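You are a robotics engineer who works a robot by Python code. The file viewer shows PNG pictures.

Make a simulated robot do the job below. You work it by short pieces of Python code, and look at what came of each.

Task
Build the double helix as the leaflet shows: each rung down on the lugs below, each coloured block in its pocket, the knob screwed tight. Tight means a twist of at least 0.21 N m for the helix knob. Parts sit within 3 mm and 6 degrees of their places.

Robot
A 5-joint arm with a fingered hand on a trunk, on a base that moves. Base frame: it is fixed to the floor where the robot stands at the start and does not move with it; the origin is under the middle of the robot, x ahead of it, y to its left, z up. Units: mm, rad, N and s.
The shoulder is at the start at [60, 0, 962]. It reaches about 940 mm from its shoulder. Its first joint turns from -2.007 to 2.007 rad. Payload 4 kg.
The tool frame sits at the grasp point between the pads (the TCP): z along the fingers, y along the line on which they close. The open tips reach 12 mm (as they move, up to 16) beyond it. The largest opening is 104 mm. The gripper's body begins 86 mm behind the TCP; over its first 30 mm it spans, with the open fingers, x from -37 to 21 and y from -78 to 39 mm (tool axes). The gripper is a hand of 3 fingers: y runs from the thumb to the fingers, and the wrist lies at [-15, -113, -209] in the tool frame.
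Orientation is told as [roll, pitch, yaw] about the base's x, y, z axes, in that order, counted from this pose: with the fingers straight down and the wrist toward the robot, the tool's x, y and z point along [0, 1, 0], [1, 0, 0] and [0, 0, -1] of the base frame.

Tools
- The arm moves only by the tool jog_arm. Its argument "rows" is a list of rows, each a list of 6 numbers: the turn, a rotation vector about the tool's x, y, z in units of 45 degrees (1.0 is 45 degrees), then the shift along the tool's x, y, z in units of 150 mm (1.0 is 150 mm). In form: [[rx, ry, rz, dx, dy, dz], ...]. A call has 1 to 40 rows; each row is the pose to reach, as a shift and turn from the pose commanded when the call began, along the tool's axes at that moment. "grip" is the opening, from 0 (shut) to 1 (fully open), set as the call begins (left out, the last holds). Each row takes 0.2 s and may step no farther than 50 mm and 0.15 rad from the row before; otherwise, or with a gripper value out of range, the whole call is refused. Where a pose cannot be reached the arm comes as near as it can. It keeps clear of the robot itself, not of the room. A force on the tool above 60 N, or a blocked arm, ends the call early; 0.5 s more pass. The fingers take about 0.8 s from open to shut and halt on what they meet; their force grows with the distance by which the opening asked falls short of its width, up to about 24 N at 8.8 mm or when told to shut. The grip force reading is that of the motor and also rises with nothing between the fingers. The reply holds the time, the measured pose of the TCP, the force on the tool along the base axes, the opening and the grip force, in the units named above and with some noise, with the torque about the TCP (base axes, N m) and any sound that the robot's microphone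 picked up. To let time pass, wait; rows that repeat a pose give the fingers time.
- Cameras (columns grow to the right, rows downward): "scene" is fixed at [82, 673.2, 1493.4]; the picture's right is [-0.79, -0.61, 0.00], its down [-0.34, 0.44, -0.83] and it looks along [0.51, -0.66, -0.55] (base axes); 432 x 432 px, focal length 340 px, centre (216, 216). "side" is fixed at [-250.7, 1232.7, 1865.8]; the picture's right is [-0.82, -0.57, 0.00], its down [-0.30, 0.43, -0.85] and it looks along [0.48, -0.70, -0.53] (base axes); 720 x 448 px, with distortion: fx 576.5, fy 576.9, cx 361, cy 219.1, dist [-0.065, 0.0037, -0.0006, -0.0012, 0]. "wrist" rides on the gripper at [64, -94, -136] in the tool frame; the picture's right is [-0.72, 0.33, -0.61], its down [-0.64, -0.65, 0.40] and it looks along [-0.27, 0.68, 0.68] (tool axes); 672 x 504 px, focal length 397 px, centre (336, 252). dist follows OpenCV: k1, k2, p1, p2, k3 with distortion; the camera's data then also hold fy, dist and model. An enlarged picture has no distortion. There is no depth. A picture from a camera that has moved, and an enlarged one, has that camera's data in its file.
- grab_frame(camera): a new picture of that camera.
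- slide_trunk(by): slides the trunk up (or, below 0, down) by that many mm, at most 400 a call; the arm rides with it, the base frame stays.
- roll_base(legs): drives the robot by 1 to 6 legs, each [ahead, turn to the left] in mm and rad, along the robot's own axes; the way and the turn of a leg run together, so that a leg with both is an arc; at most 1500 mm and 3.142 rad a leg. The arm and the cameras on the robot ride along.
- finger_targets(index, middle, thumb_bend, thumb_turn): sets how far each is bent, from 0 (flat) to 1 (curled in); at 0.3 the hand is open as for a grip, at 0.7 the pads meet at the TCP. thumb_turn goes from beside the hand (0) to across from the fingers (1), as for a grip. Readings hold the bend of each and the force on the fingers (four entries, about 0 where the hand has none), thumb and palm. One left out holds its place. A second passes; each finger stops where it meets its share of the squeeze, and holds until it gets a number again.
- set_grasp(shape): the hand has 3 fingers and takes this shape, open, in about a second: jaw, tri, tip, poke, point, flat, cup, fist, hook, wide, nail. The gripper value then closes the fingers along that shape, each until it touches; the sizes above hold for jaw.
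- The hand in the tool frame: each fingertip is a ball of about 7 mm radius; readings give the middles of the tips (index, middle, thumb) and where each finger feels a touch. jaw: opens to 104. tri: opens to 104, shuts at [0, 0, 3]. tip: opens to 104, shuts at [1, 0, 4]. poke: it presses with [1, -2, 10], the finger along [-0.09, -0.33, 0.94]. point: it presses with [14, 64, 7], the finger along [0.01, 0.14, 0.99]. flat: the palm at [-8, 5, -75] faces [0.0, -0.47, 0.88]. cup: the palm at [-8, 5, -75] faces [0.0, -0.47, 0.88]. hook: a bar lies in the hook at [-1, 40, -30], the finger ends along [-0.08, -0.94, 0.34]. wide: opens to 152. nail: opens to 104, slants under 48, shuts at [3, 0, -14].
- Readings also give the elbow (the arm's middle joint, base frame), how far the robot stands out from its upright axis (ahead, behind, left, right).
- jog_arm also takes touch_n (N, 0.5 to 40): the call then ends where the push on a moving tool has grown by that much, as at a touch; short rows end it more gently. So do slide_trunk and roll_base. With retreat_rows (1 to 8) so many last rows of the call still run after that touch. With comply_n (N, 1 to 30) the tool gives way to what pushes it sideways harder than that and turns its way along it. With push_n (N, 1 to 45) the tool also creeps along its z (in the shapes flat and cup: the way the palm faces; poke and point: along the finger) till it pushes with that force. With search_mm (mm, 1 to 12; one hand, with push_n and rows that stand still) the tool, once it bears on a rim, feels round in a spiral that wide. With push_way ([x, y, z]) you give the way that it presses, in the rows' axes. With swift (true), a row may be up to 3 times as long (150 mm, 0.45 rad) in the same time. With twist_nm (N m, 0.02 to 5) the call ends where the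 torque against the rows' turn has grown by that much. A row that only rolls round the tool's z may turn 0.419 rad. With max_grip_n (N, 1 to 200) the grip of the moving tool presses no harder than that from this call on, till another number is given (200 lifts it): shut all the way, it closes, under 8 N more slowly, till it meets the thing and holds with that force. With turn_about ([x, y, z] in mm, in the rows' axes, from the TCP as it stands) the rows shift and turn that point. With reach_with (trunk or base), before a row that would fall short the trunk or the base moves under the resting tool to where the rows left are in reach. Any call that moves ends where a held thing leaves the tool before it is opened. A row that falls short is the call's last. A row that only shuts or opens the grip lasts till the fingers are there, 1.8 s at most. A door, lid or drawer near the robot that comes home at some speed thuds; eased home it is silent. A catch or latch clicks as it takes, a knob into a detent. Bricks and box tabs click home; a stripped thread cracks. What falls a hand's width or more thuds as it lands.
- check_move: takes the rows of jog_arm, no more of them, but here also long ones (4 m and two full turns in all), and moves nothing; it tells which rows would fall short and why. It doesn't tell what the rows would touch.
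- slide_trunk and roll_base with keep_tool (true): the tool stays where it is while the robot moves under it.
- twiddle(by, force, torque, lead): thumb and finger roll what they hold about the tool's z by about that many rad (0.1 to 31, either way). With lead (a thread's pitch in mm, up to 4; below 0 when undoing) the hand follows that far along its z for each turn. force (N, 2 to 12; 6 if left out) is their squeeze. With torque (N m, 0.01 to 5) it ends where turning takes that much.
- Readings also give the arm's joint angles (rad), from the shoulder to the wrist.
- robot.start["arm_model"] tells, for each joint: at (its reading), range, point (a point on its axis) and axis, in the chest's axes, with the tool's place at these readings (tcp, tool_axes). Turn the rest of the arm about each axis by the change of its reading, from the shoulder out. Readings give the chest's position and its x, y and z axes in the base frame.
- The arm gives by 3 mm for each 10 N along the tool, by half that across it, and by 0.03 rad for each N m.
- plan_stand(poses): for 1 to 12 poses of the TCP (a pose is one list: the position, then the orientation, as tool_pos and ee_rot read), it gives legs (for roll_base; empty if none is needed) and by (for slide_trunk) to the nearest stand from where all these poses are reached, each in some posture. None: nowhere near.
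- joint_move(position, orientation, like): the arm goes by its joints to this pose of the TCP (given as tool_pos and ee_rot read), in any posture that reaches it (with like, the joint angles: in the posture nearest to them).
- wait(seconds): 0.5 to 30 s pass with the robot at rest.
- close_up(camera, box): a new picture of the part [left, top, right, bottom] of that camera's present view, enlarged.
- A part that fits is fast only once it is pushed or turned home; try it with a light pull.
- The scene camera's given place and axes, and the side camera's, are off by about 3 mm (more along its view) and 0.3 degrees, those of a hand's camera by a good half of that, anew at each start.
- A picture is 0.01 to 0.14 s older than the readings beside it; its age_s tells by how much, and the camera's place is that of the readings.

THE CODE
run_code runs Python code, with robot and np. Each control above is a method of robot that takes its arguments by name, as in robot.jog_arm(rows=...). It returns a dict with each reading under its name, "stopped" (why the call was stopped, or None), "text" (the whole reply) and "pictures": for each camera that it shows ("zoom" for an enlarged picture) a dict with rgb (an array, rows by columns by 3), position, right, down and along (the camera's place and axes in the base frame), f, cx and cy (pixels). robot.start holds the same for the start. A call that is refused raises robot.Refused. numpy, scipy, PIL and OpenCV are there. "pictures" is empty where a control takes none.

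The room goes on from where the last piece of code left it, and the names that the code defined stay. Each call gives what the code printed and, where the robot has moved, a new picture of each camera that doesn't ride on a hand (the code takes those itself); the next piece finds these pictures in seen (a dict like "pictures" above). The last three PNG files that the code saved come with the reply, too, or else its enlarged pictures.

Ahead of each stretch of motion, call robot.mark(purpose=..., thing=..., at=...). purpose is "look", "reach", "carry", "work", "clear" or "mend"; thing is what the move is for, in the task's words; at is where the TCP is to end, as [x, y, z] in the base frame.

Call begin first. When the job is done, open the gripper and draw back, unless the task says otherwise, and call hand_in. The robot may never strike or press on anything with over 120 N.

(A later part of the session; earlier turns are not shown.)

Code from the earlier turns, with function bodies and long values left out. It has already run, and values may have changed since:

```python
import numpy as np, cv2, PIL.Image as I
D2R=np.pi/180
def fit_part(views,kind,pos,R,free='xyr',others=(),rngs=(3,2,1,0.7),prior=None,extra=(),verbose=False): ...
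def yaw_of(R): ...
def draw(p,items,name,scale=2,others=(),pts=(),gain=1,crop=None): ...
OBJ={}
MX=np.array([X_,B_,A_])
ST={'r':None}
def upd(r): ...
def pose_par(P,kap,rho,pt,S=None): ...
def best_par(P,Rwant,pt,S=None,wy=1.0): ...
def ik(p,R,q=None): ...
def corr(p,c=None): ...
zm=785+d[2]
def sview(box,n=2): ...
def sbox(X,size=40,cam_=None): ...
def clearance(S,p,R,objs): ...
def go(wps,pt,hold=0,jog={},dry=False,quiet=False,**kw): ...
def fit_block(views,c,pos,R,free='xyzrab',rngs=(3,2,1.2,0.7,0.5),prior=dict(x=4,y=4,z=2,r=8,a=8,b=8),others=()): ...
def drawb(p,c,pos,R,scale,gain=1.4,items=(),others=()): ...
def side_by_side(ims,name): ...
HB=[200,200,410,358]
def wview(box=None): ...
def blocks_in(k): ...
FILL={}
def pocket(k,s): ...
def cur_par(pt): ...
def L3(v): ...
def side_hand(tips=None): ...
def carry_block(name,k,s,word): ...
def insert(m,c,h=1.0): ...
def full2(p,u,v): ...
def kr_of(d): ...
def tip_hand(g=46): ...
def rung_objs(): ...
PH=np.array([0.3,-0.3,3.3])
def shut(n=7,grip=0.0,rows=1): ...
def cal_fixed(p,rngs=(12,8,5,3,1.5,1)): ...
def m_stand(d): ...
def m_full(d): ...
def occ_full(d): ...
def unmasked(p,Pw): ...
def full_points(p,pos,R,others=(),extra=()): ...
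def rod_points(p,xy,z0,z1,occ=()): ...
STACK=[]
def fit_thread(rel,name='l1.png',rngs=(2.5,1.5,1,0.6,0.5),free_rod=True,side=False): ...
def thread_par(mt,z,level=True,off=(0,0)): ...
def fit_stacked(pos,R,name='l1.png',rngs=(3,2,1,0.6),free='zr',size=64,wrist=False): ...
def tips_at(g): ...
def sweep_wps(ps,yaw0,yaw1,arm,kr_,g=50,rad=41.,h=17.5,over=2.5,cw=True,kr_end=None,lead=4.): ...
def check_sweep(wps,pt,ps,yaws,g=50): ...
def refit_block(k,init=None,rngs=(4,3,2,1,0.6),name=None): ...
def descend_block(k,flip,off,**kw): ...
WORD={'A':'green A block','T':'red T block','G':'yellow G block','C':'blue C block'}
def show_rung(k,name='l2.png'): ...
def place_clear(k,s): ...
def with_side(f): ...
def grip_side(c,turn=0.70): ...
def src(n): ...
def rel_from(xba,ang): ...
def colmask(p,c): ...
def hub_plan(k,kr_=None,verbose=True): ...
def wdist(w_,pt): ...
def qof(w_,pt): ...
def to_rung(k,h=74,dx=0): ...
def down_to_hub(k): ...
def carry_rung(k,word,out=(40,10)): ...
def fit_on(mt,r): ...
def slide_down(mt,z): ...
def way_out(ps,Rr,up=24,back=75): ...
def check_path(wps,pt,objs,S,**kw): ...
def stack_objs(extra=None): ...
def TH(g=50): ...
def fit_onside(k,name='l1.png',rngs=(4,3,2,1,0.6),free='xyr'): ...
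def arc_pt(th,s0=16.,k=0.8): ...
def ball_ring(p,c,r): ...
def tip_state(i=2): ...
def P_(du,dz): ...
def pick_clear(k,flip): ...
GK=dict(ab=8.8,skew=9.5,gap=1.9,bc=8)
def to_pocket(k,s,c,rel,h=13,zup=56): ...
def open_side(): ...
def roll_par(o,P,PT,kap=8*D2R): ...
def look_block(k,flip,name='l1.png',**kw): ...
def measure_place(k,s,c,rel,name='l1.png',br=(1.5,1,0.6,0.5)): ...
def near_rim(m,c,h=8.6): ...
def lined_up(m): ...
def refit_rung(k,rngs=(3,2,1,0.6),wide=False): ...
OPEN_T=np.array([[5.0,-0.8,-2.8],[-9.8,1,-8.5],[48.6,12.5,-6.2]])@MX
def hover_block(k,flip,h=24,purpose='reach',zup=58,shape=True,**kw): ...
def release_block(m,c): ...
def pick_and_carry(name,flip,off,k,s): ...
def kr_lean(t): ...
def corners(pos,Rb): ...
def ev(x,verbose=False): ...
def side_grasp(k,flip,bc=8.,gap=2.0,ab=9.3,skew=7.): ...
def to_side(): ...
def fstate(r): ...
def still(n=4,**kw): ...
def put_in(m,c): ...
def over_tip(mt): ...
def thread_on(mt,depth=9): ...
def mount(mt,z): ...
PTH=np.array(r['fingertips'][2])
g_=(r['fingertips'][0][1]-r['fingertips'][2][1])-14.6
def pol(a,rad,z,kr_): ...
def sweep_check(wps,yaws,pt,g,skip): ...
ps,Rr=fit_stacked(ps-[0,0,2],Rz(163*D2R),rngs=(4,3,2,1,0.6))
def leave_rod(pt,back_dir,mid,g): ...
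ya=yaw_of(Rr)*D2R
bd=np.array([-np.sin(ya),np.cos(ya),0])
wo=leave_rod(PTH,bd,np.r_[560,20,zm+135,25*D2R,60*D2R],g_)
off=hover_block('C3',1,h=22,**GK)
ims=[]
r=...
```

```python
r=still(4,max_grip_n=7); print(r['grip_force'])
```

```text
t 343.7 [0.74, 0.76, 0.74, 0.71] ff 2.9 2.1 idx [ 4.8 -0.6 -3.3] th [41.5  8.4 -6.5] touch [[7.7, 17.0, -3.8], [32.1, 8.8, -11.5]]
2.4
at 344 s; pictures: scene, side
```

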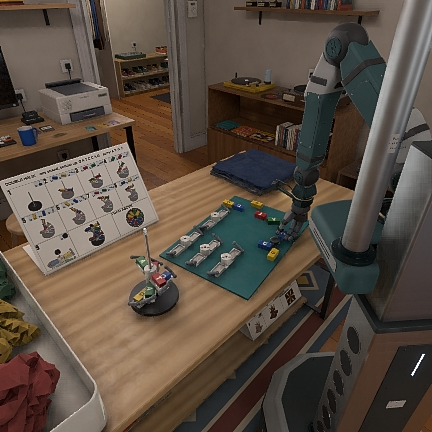

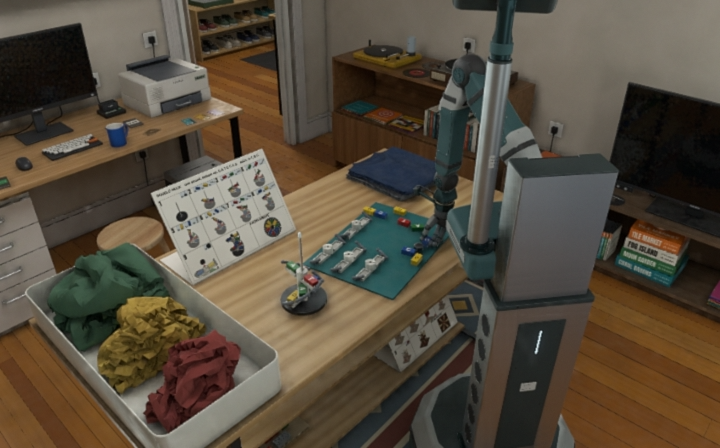

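```python
C=cur_par(PH); a=C.copy(); a[2]+=5
r=go([a],PH,vmax=1.5,vend=1,acc=1,quiet=True); fstate(r)
side_by_side([ims[1],draw(corr(wview(HB)),[],None,0.8)],'l1.png')
```

```text
off aim [-0.08 -0.86 -0.42] meas-cmd [-0.06 -1.11 -0.65] joints [ 3.7  2.4 -1.1 -2.6 -7.3] last dq [-0. -9.  3.  6.  0.]
  t 344.8 [0.74, 0.76, 0.67, 0.7] ff 1.0 1.6 idx [ 4.9  0.4 -1.6] th [40.3  8.1 -7.6] touch [[11.2, 0.1, -3.7], [31.7, 8.6, -13.4]]
at 345 s; pictures: scene, side, l1.png
```

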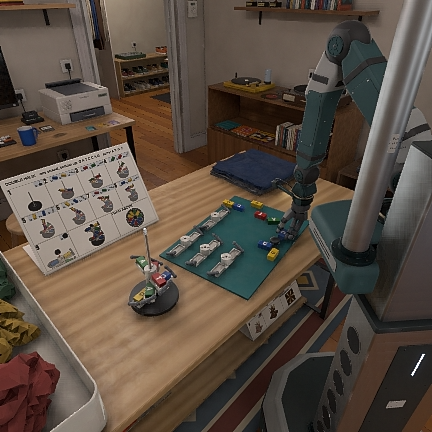

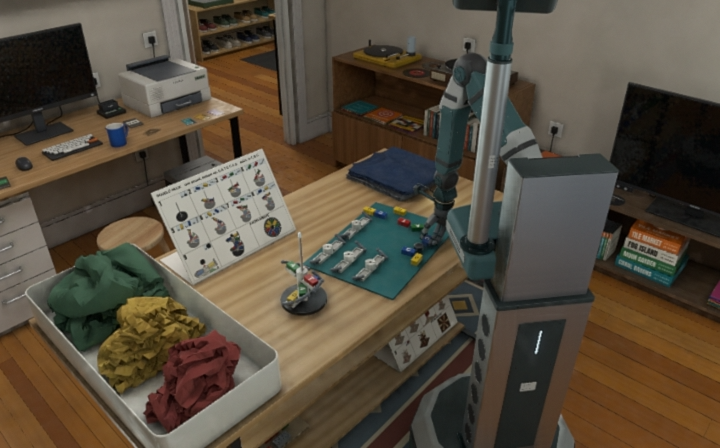

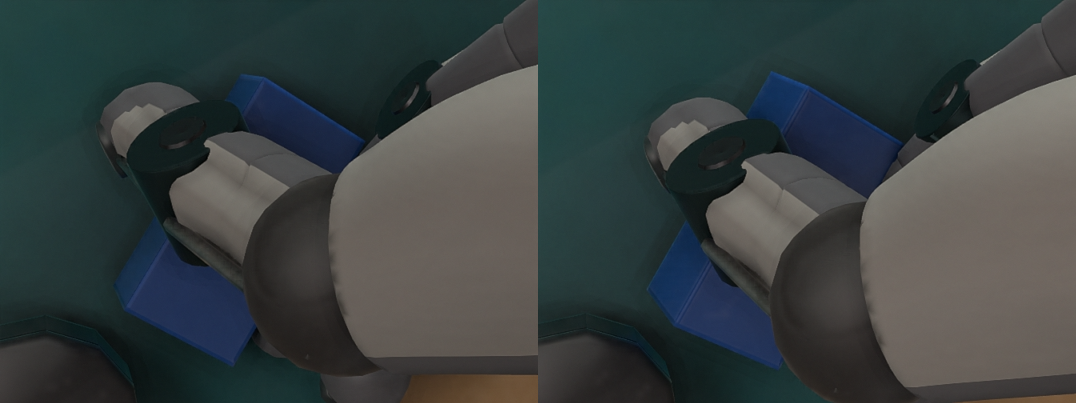

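```python
robot.mark(purpose='mend',thing=WORD['C'],at=L3(np.array(ST['r']['tool_pos'])-[0,0,4]))
C=cur_par(PH); a=C.copy(); a[2]-=4
r=go([a],PH,vmax=3,vend=2,acc=3,quiet=True); fstate(r)
r=upd(robot.finger_targets(thumb_bend=0.65,thumb_turn=0.55)); fstate(r)
r=still(3,max_grip_n=200)
im=refit_block('C3'); side_by_side([draw(corr(wview(HB)),[],None,1),im],'l1.png')
```

```text
off aim [0.94 0.59 0.55] meas-cmd [0.93 0.6  0.46] joints [-2.8 -1.3 -1.4  2.   0.2] last dq [ -0.  15.  -1. -14.   5.]
  t 345.5 [0.74, 0.76, 0.67, 0.7] ff 1.2 1.7 idx [ 4.9  0.4 -1.6] th [40.3  8.1 -7.6] touch [[10.8, 0.8, -3.1], [31.8, 8.7, -12.5]]
  t 346.8 [0.74, 0.76, 0.66, 0.66] ff 0.1 0.0 idx [ 5.3  0.1 -2.5] th [ 47.3  -1.5 -11. ] touch [None, None]
  t 347.5 [0.74, 0.76, 0.65, 0.61] ff 0.0 0.0 idx [ 5.3  0.1 -2.5] th [ 54.5  -4.9 -16.5] touch [None, None]
C3 [ 468.9 -194.6  787.7] 97.9 {'n': [92], 'med': 0.057, 'inl': 1.0, 'dx': [0.6, 3.1, 0.5]}
at 348 s; pictures: scene, side, l1.png
```

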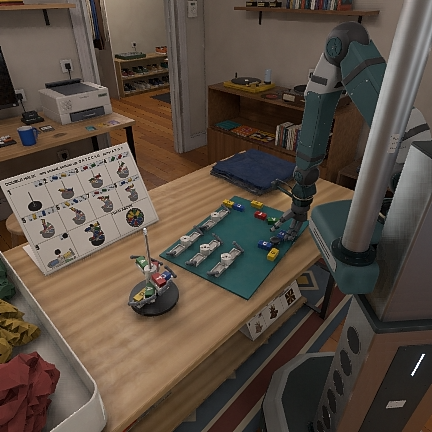

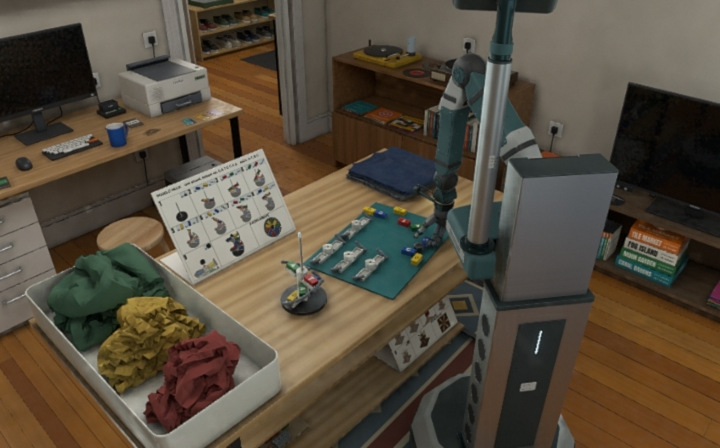

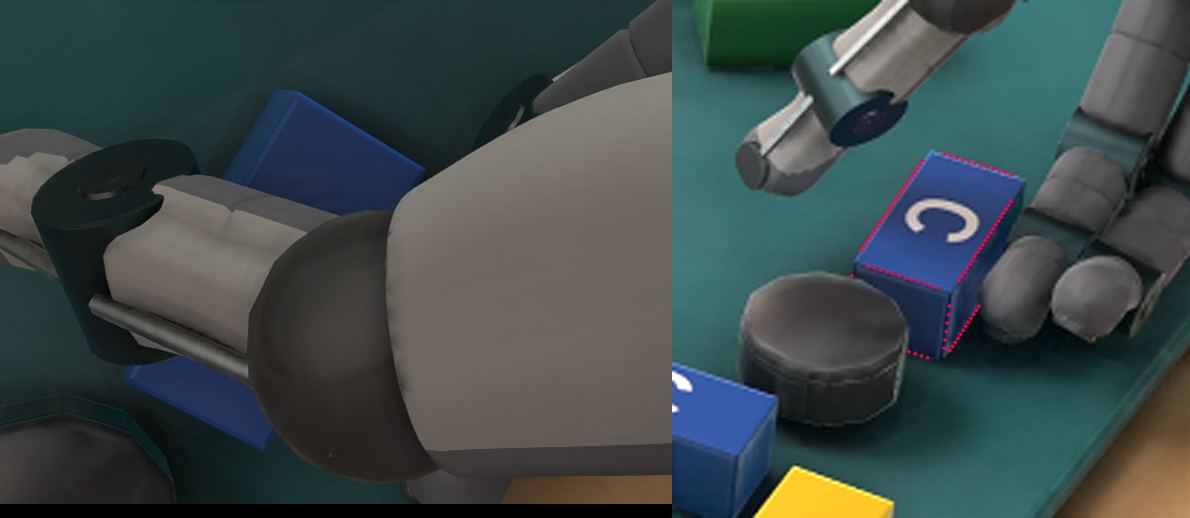

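```python
r=upd(robot.finger_targets(thumb_bend=0.78,thumb_turn=0.55)); fstate(r)
off=look_block('C3',1,**GK)
P,R,pt=side_grasp('C3',1,**GK); tg,_=best_par(P-off*[0.8,0.8,0.5],R,pt); print('shift',(tg-cur_par(pt)).round(2))
r=go([tg],pt,vmax=3,vend=2,acc=3,jog=dict(touch_n=3))
def grip_settle(turn=0.665,nmax=4):
    r=upd(robot.finger_targets(thumb_turn=turn)); fstate(r); last=r['finger forces'][4]
    for i in range(nmax):
        r=still(3); f=r['finger forces'][4]; th=MX@r['fingertips'][2]
        if 1.3<f<5.2 and f<last+0.8 and th[1]>7: return True
        if f<0.4: return False
        last=f
    return False
ok=grip_settle(); print(ok)
```

```text
t 348.4 [0.74, 0.76, 0.78, 0.62] ff 0.1 0.0 idx [ 5.3  0.1 -2.5] th [49.2 13.1 -5.7] touch [None, None]
C3 [ 468.8 -194.6  787.7] 97.7 {'n': [94], 'med': 0.055, 'inl': 0.89, 'dx': [-0.1, -0.0, -0.2]}
true - read [ 0.21 -1.   -0.64 -0.01  0.03 -0.12] n 144 med 0.072
wrist fit {'n': [49], 'med': 0.024, 'inl': 1.0, 'dx': [-0.0, 0.0, 0.1]}
true-cmd [ 1.29 -0.4  -0.28] {'C3': (2.0, 0), 'knob': (15.7, 0), 'A3': (50.2, 40)}
shift [ 0.02  2.61 -1.11 -0.    0.  ]
t 349.1 tcp [ 443.4 -184.8  797.3] F [0.0, -0.5, 0.7] pt [ 469.2 -193.7  788.5] ff [0.1, 0.0, 0.0, 0.0, 0.0, 0.0] tips [[5.3, 0.1, -2.5], [-9.2, 1.2, -10.1], [47.7, 13.3, -6.5]] | stopped: None | ["joints allow a turn about the tool's z of: [0.0, 0.0]"]
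   off aim [1.48 0.56 0.69] meas-cmd [1.3  0.42 0.97] joints [-2.9 -3.  -1.5  4.   6.4] last dq [-5.  6.  4. -9.  4.]
  t 350.4 [0.74, 0.76, 0.77, 0.71] ff 1.5 2.2 idx [ 5.4 -0.2 -2.5] th [41.1  8.8 -3.2] touch [[10.5, -0.4, -2.6], [33.3, 9.3, -9.4]]
  t 351.5 [0.74, 0.76, 0.77, 0.72] ff 3.8 3.1 idx [ 5.   0.3 -1.9] th [41.4  9.3 -4.5] touch [[9.2, 18.7, -4.5], [32.4, 9.7, -8.2]]
  t 352.6 [0.74, 0.76, 0.79, 0.7] ff 2.5 2.1 idx [ 5.   0.3 -1.9] th [42.  10.1 -2.3] touch [[8.5, 19.0, -4.0], [33.0, 9.8, -8.2]]
True
at 353 s; pictures: scene, side, l1.png
```

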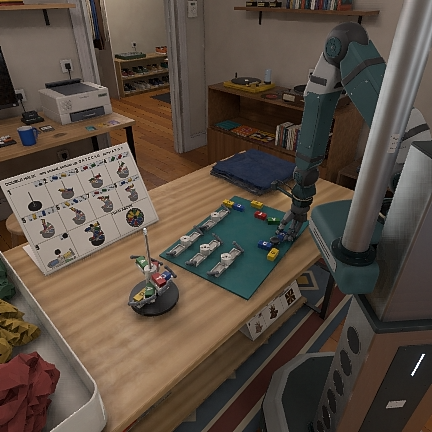

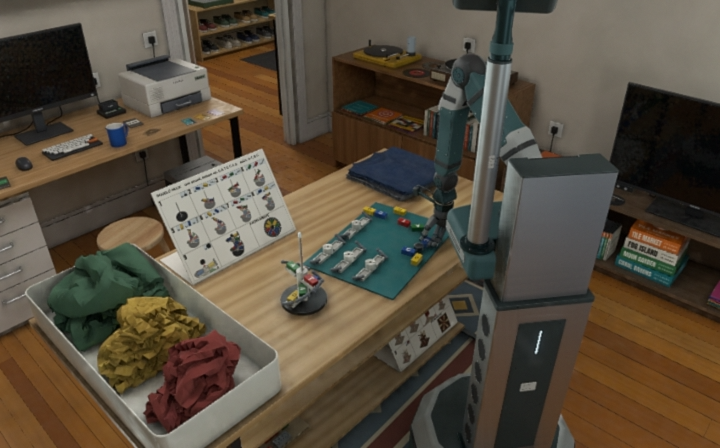

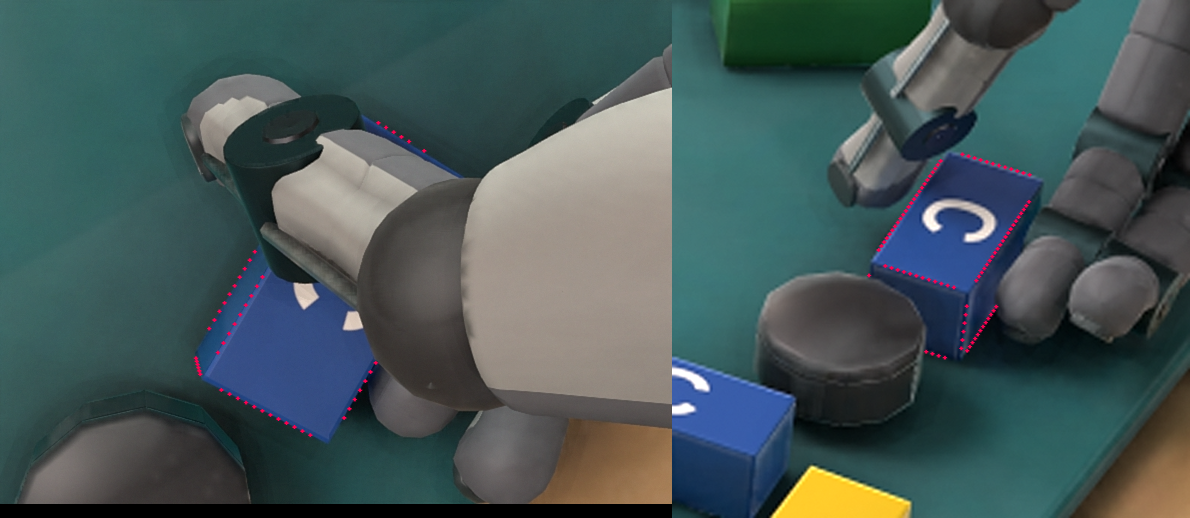

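```python
def held_ok(r): 
    th=MX@r['fingertips'][2]; return (not r['stopped']) and 0.8<r['finger forces'][4]<7 and th[1]>6
m=carry_block('C3','R2',-1,WORD['C']); fstate(ST['r'])
if held_ok(ST['r']) and np.abs(m['e'][:2]).max()<5: m=put_in(m,'C'); fstate(ST['r'])
```

```text
gripped at [23.   7.   9.3] {'n': [55], 'med': 0.086, 'inl': 0.88, 'dx': [-1.1, -1.0, -2.7]}
tilt left [0.5 0.1 0. ] rho 107.0
t 354.9 tcp [521.9 -10.  815.3] F [0.6, -0.2, 0.9] pt [544.2 -17.4 805.2] ff [2.6, 0.1, 0.0, 0.0, 1.9, 0.0] tips [[5.2, -0.7, -1.5], [-9.2, 1.2, -10.1], [41.9, 11.5, -3.1]] | stopped: None | ['touch: [[10.2, 12.2, -15.2], -, [33.4, 5.6, -13.2]]', "joints allow a turn about the tool's z of: [0.0, 0.0]"]
   off aim [ 0.23 -0.42  0.01] meas-cmd [ 0.26 -0.51  0.58] joints [ 1.6 -2.1  2.3 -3.  -2.2] last dq [ -1.  67. -18. -49.   2.]
block in pocket frame: along 1.47 across -0.07 up 11.98 yaw -0.3 roll -4.0 pitch 0.8 | hand [22.1  7.7 10.5] [ 5.   1.7 -0.3] {'n': [55, 76], 'med': 0.053, 'inl': 0.94, 'dx': [0.1, 0.3, -1.2, -1.1, -2.2, 6.7]} | rung [-0.01 -0.02 -0.03] 103 0.99
  t 354.9 [0.74, 0.76, 0.75, 0.7] ff 2.6 1.9 idx [ 5.2 -0.7 -1.5] th [41.9 11.5 -3.1] touch [[10.2, 18.9, -4.8], [33.4, 12.4, -7.2]]
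t 355.8 tcp [521.3  -8.7 811.3] F [-0.8, 0.2, -0.3] pt [543.3 -17.1 801.4] ff [2.7, 0.0, 0.0, 0.0, 2.0, 0.0] tips [[5.2, -0.7, -1.5], [-9.2, 1.2, -10.1], [41.9, 11.5, -3.1]] | stopped: None | ['touch: [[9.8, 13.1, -15.1], -, [33.0, 5.3, -13.9]]', "joints allow a turn about the tool's z of: [0.0, 0.0]"]
   off aim [ 0.42 -0.36  1.25] meas-cmd [ 0.35 -0.26  1.3 ] joints [ 1.  -3.6  0.2  3.5 -1.7] last dq [  -4.   -1.   54. -124.   -2.]
block in pocket frame: along 0.70 across -0.23 up 8.76 yaw 0.4 roll -0.6 pitch -0.3 | hand [22.1  7.7 10.6] [ 5.4  2.2 -0. ] {'n': [52, 74], 'med': 0.049, 'inl': 0.98, 'dx': [-0.1, 0.0, -0.2, -0.3, 0.2, -0.0]} | rung [ 0. -0.  0.] 98 1.0
release height 1.8
t 356.9 tcp [522.   -7.  803.4] F [-0.3, 1.0, 0.4] pt [544.  -15.6 793.3] ff [3.2, 0.1, 0.0, 0.0, 1.8, 0.0] tips [[4.6, 0.4, -1.9], [-9.2, 1.2, -10.1], [41.9, 11.5, -3.1]] | stopped: None | ['touch: [[10.1, 13.0, -15.5], -, [32.6, 4.9, -13.1]]', "joints allow a turn about the tool's z of: [0.0, 0.0]"]
   off aim [0.78 0.54 0.36] meas-cmd [0.6  0.26 0.2 ] joints [-0.4 -0.2 -0.9 -0.3  1.6] last dq [-0. 11. -3. -7.  0.]
block in pocket frame: along -0.35 across 0.28 up 1.92 yaw -0.5 roll -0.8 pitch 0.2 | hand [22.   7.7 10.4] [ 5.1  2.5 -0.6] {'n': [43, 58], 'med': 0.056, 'inl': 0.99, 'dx': [-0.1, -0.0, 0.2, -0.6, 0.6, -0.4]} | rung [0.1  0.12 0.04] 101 0.99
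  t 356.9 [0.74, 0.76, 0.75, 0.7] ff 3.2 1.8 idx [ 4.6  0.4 -1.9] th [41.9 11.5 -3.1] touch [[10.1, 19.7, -4.6], [32.6, 11.8, -7.5]]
at 357 s; pictures: scene, side, l1.png
```

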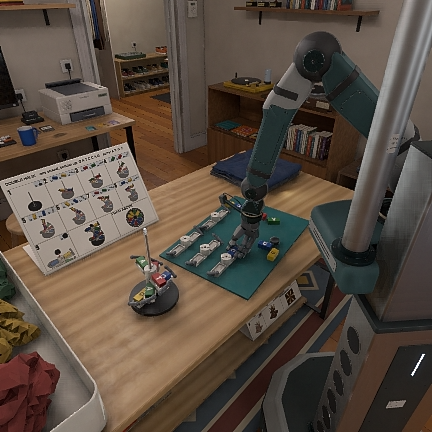

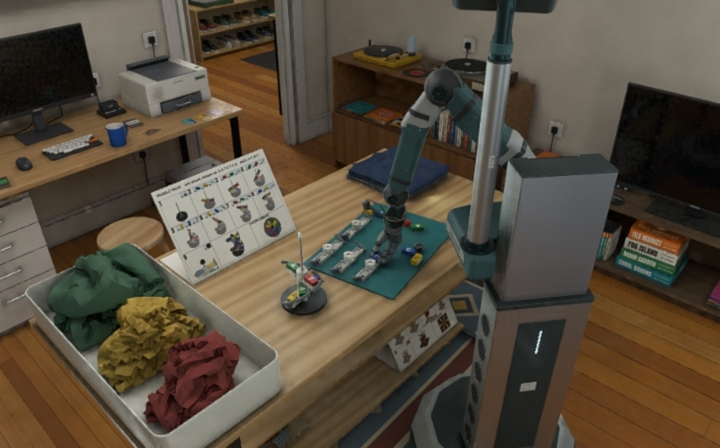

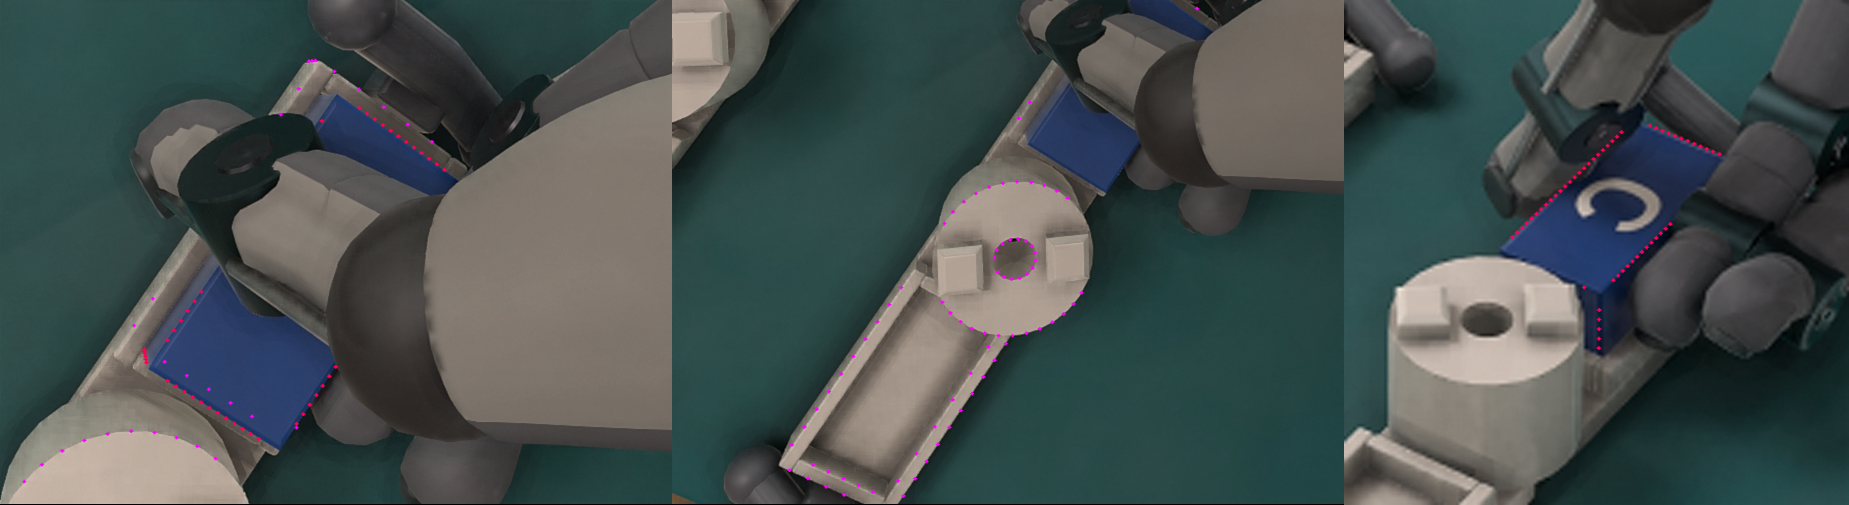

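```python
if release_block(m,'C'):
    off=hover_block('G1',0,h=22,**GK); fstate(ST['r']); show_rung('R2')
```

```text
t 358.1 tcp [522.2  -7.  803.6] F [-0.26, -0.02, -0.09] ff [0.0, 0.0, 0.0, 0.0, 0.1, 0.1] tips [[4.6, 0.4, -1.9], [-9.2, 1.2, -10.1], [52.0, 4.4, -9.7]] | stopped: None | []
[0.74, 0.76, 0.73, 0.6]
plan {'G1': (1.4, 0), 'C1': (22.1, 40), 'T3': (37.2, 40)}
t 361.6 tcp [ 631.6 -338.2  820.2] F [-0.2, 0.1, -1.0] pt [ 642.7 -314.   811.4] ff [0.0, 0.0, 0.0, 0.0, 0.0, 0.0] tips [[4.6, 0.4, -1.9], [-9.2, 1.2, -10.1], [51.5, 3.5, -8.9]] | stopped: None | ["joints allow a turn about the tool's z of: [0.0, 0.0]"]
   off aim [2.1  0.6  1.73] meas-cmd [1.62 0.5  1.15] joints [-1.5  1.8 -7.9  8.7  7.3] last dq [  3.  57. -29. -27. -20.]
t 362.4 tcp [ 631.5 -338.1  820.1] F [0.29, 0.27, -0.09] ff [0.0, 0.1, 0.1, 0.0, 0.1, 0.0] tips [[4.7, -0.0, -3.3], [-9.2, 1.2, -10.1], [48.0, 13.2, -6.9]] | stopped: None | []
[0.74, 0.76, 0.77, 0.62]
G1 [ 640.6 -314.3  787.7] 3.8 {'n': [113], 'med': 0.155, 'inl': 0.8, 'dx': [0.0, 0.3, 1.3]}
true - read [ 0.31 -0.19  0.03 -0.04  0.23 -0.24] n 114 med 0.086
wrist fit {'n': [45], 'med': 0.026, 'inl': 1.0, 'dx': [-0.0, -0.2, -1.1]}
true-cmd [ 1.89 -0.15  1.12] {'G1': (2.0, 0), 'C1': (22.4, 40), 'T3': (38.0, 40)}
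  t 362.4 [0.74, 0.76, 0.77, 0.62] ff 0.0 0.1 idx [ 4.7 -0.  -3.3] th [48.  13.2 -6.9] touch [None, None]
R2 [542.6  24.8 787.7] 93.4 {'n': 104, 'med': 0.053, 'inl': 0.91, 'dx': array([0.56, 0.12, 0.66])}
  block -1 C height/tilts off the seat {'n': [72], 'med': 0.065, 'inl': 0.77, 'dx': [1.8, -0.6, -0.6]}
at 362 s; pictures: scene, side, l1.png, l2.png
```

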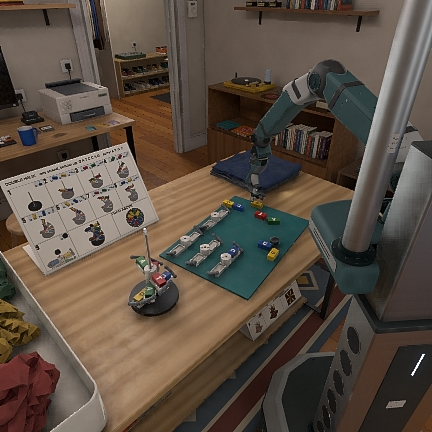

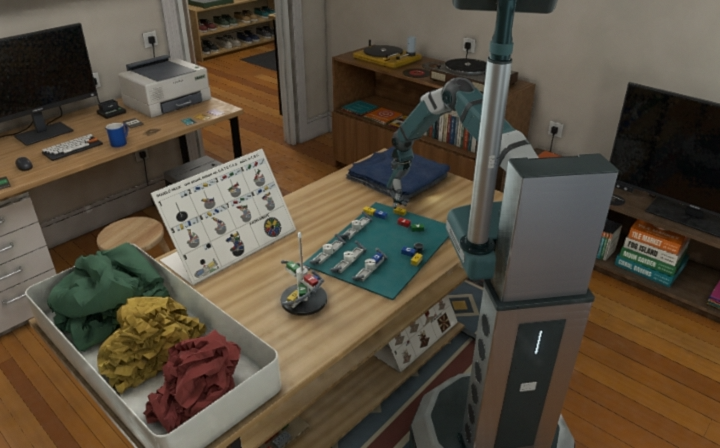

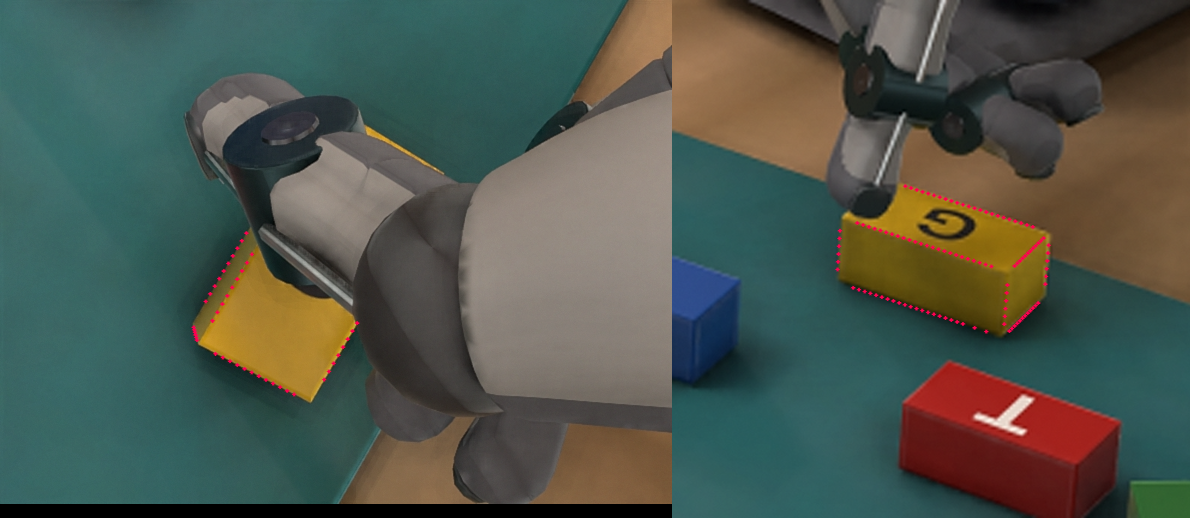

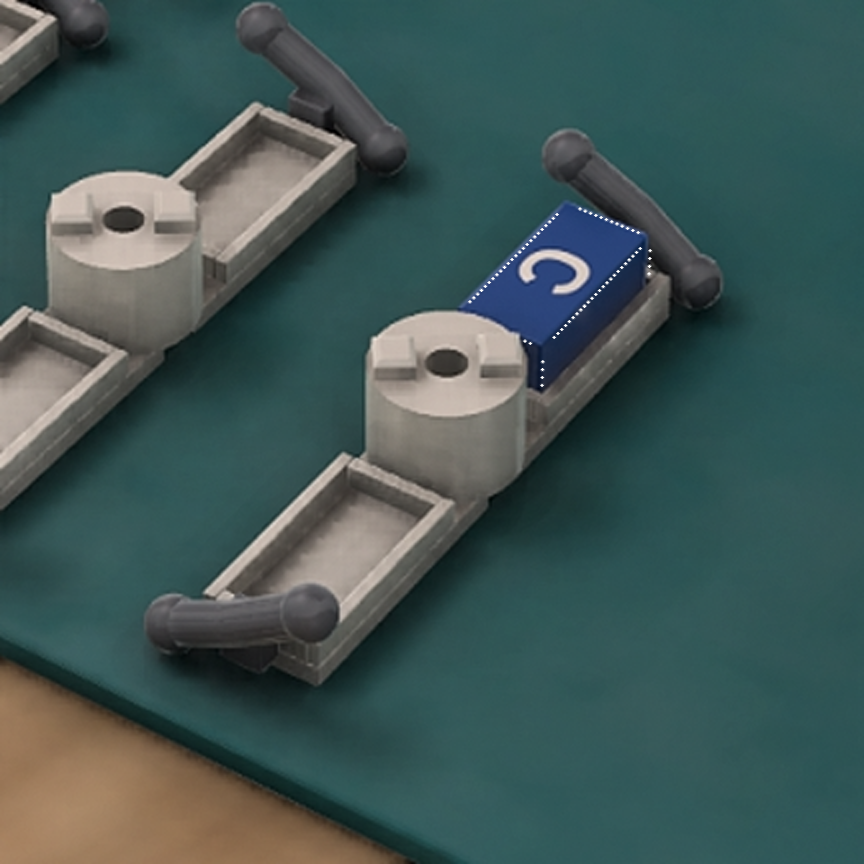

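```python
def seat_check(k,s,name='l1.png'):
    o=OBJ[k]; c=FILL[k][s]; s1=corr(sview(sbox(pocket(k,s)+[0,0,8],28),4))
    rp,rR,ri=fit_part([s1],'rung',o[1],o[2],others=blocks_in(k),rngs=(1,0.6)); P=rp+rR@np.array([s*41.55,0,4.5])
    pos,R,inf=fit_block([s1],c,P,rR,free='xyzrab',rngs=(2,1,0.6,0.5),prior=dict(x=0.6,y=0.6,z=5,r=1,a=3,b=3),others=[['rung',rp,rR]]); print(ri,'in pocket',(rR.T@(pos-P)).round(2),inf)
    return drawb(s1,c,pos,R,2,gain=1.5,items=[('rung',rp,rR)],others=[['rung',rp,rR]])
I.fromarray(seat_check('R2',-1)).save('l1.png')
```

```text
{'n': 70, 'med': 0.073, 'inl': 0.9, 'dx': array([-0.08,  0.03,  0.07])} in pocket [ 0.2  -0.49  1.02] {'n': [72], 'med': 0.018, 'inl': 0.96, 'dx': [0.4, 0.1, 1.0, 0.2, -0.5, -0.5]}
at 362 s; pictures: l1.png
```

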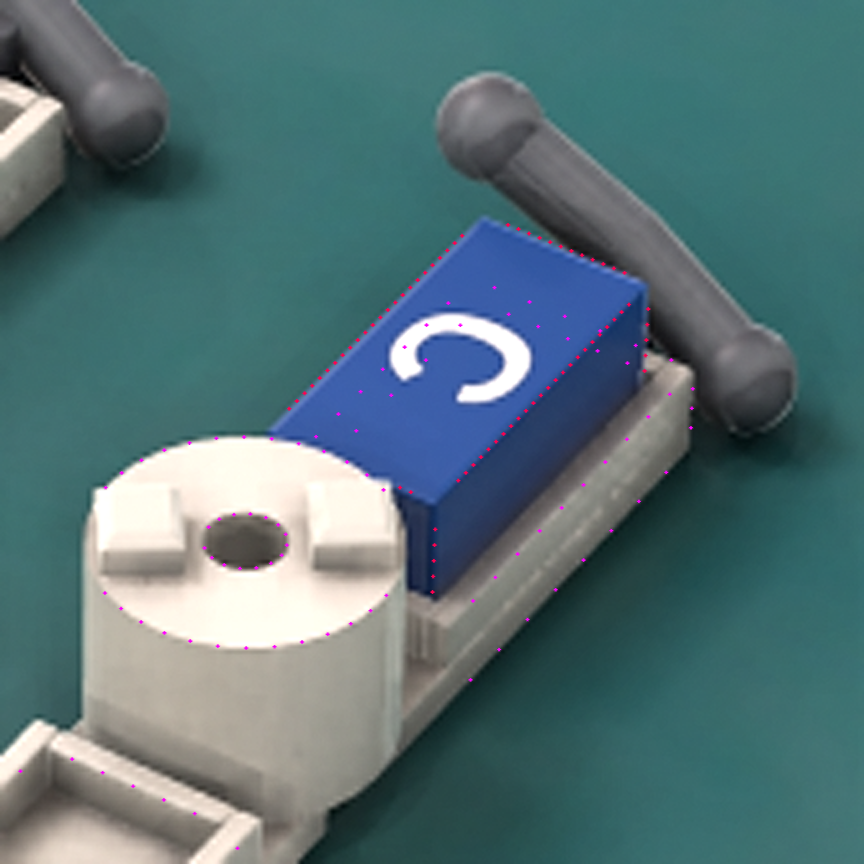

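```python
def grip_light(turn=0.665):
    r=upd(robot.finger_targets(thumb_turn=turn)); fstate(r); f=r['finger forces'][4]; th=MX@r['fingertips'][2]
    if 1.3<f<4.0 and th[1]>7.5: return True
    for i in range(3):
        last=f; r=still(3); f=r['finger forces'][4]; th=MX@r['fingertips'][2]
        if 1.3<f<5.2 and th[1]>7 and (f<4 or f<last+0.5): return True
    return False
def move_block(name,flip,off,k,s):
    r=descend_block(name,flip,off,**GK)
    if r['stopped'] or not grip_light(): print('NOT GRIPPED WELL'); side_by_side([draw(corr(wview(HB)),[],None,1)],'l1.png'); return None
    m=carry_block(name,k,s,WORD[name[0]]); fstate(ST['r'])
    if held_ok(ST['r']) and np.abs(m['e'][:2]).max()<5: m=put_in(m,name[0]); fstate(ST['r'])
    return m
m=move_block('G1',0,off,'R2',1)
```

```text
t 363.8 tcp [ 628.5 -337.6  796.7] F [-0.1, -0.7, 0.5] pt [ 639.4 -313.2  787.9] ff [0.0, 0.1, 0.0, 0.0, 0.0, 0.0] tips [[4.7, -0.0, -3.3], [-9.2, 1.2, -10.1], [48.0, 13.2, -6.9]] | stopped: None | ["joints allow a turn about the tool's z of: [0.0, 0.0]"]
   off aim [0.31 1.2  0.82] meas-cmd [0.42 1.27 0.83] joints [-2.3  0.5 -3.7  7.2  2.3] last dq [  0.  33. -14. -19.  -0.]
  t 365.1 [0.74, 0.76, 0.77, 0.7] ff 2.6 2.3 idx [ 5.7  0.1 -2.4] th [43.   9.1 -4.4] touch [[13.3, 17.4, -3.8], [33.5, 10.4, -8.8]]
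gripped at [23.1  6.7  9.3] {'n': [52], 'med': 0.054, 'inl': 0.98, 'dx': [0.6, -0.9, 1.9]}
tilt left [0.9 0.4 0. ] rho -56.0
t 368.9 tcp [563.7  56.8 815.6] F [0.7, -0.3, -1.0] pt [541.7  65.4 805.7] ff [0.7, 0.0, 0.0, 0.0, 1.7, 0.0] tips [[4.5, -1.9, -5.8], [-9.2, 1.2, -10.1], [41.9, 9.2, -3.9]] | stopped: None | ['touch: [[9.7, -4.3, -4.5], -, [32.9, 2.7, -14.4]]', "joints allow a turn about the tool's z of: [0.0, 0.0]"]
   off aim [ 1.52 -0.81  0.54] meas-cmd [ 1.59 -1.02  0.14] joints [ 3.1  1.6 -4.3  3.3 -5. ] last dq [ -2.  58. -17. -40.  -1.]
block in pocket frame: along -0.46 across -3.22 up 15.96 yaw -3.6 roll -5.9 pitch -2.5 | hand [21.   5.5  7.4] [6.6 3.9 3.6] {'n': [50, 66], 'med': 0.039, 'inl': 0.99, 'dx': [-0.2, 0.1, 1.9, -1.0, -0.2, -0.1]} | rung [ 0.   -0.01 -0.01] 80 0.99
  t 368.9 [0.75, 0.76, 0.77, 0.7] ff 0.7 1.7 idx [ 4.5 -1.9 -5.8] th [41.9  9.2 -3.9] touch [[9.7, -0.7, -6.2], [32.9, 10.8, -9.9]]
t 369.9 tcp [561.2  57.3 807.7] F [0.6, -0.5, -0.4] pt [540.3  63.8 800.9] ff [0.6, 0.0, 0.0, 0.1, 1.7, 0.0] tips [[4.5, -1.9, -5.8], [-9.2, 1.2, -10.1], [41.9, 9.2, -3.9]] | stopped: None | ['touch: [[10.1, -4.9, -4.0], -, [33.0, 2.3, -13.2]]', "joints allow a turn about the tool's z of: [0.0, 0.0]"]
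   off aim [ 1.41 -2.26  0.71] meas-cmd [ 1.44 -2.29  0.72] joints [ 5.3 -0.4 -2.1  4.3 -7.7] last dq [-13.  49. -63.  88. -48.]
block in pocket frame: along -0.30 across 0.83 up 7.91 yaw -0.3 roll -1.3 pitch -3.7 | hand [21.   5.7  7.8] [6.3 3.2 2.8] {'n': [52, 41], 'med': 0.046, 'inl': 1.0, 'dx': [0.1, -0.0, -0.4, -0.2, -0.1, -0.2]} | rung [-0.02  0.    0.01] 87 0.91
release height 1.8
t 371.0 tcp [562.   59.5 799.9] F [0.9, 0.3, 0.2] pt [541.   66.1 792.6] ff [0.6, 0.0, 0.0, 0.1, 1.7, 0.0] tips [[4.5, -1.9, -5.8], [-9.2, 1.2, -10.1], [41.9, 9.2, -3.9]] | stopped: None | ['touch: [[10.1, -3.8, -4.1], -, [33.1, 1.9, -13.4]]', "joints allow a turn about the tool's z of: [0.0, 0.0]"]
   off aim [ 1.4  -0.53 -0.98] meas-cmd [ 1.37 -0.46 -0.87] joints [ 2.1  4.5 -6.4  3.3 -2.5] last dq [-0.  8. -3. -5.  0.]
block in pocket frame: along 0.04 across -0.20 up 1.75 yaw -0.7 roll -1.5 pitch -2.3 | hand [20.9  5.9  7.7] [5.8 3.5 1.3] {'n': [52, 26], 'med': 0.057, 'inl': 0.98, 'dx': [0.1, 0.1, 0.1, -0.2, -0.1, -1.4]} | rung [ 0.    0.99 -0.09] 77 0.97
  t 371.0 [0.75, 0.76, 0.77, 0.7] ff 0.6 1.7 idx [ 4.5 -1.9 -5.8] th [41.9  9.2 -3.9] touch [[10.1, -0.6, -5.6], [33.1, 9.6, -9.6]]
at 371 s; pictures: scene, side, l1.png
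```

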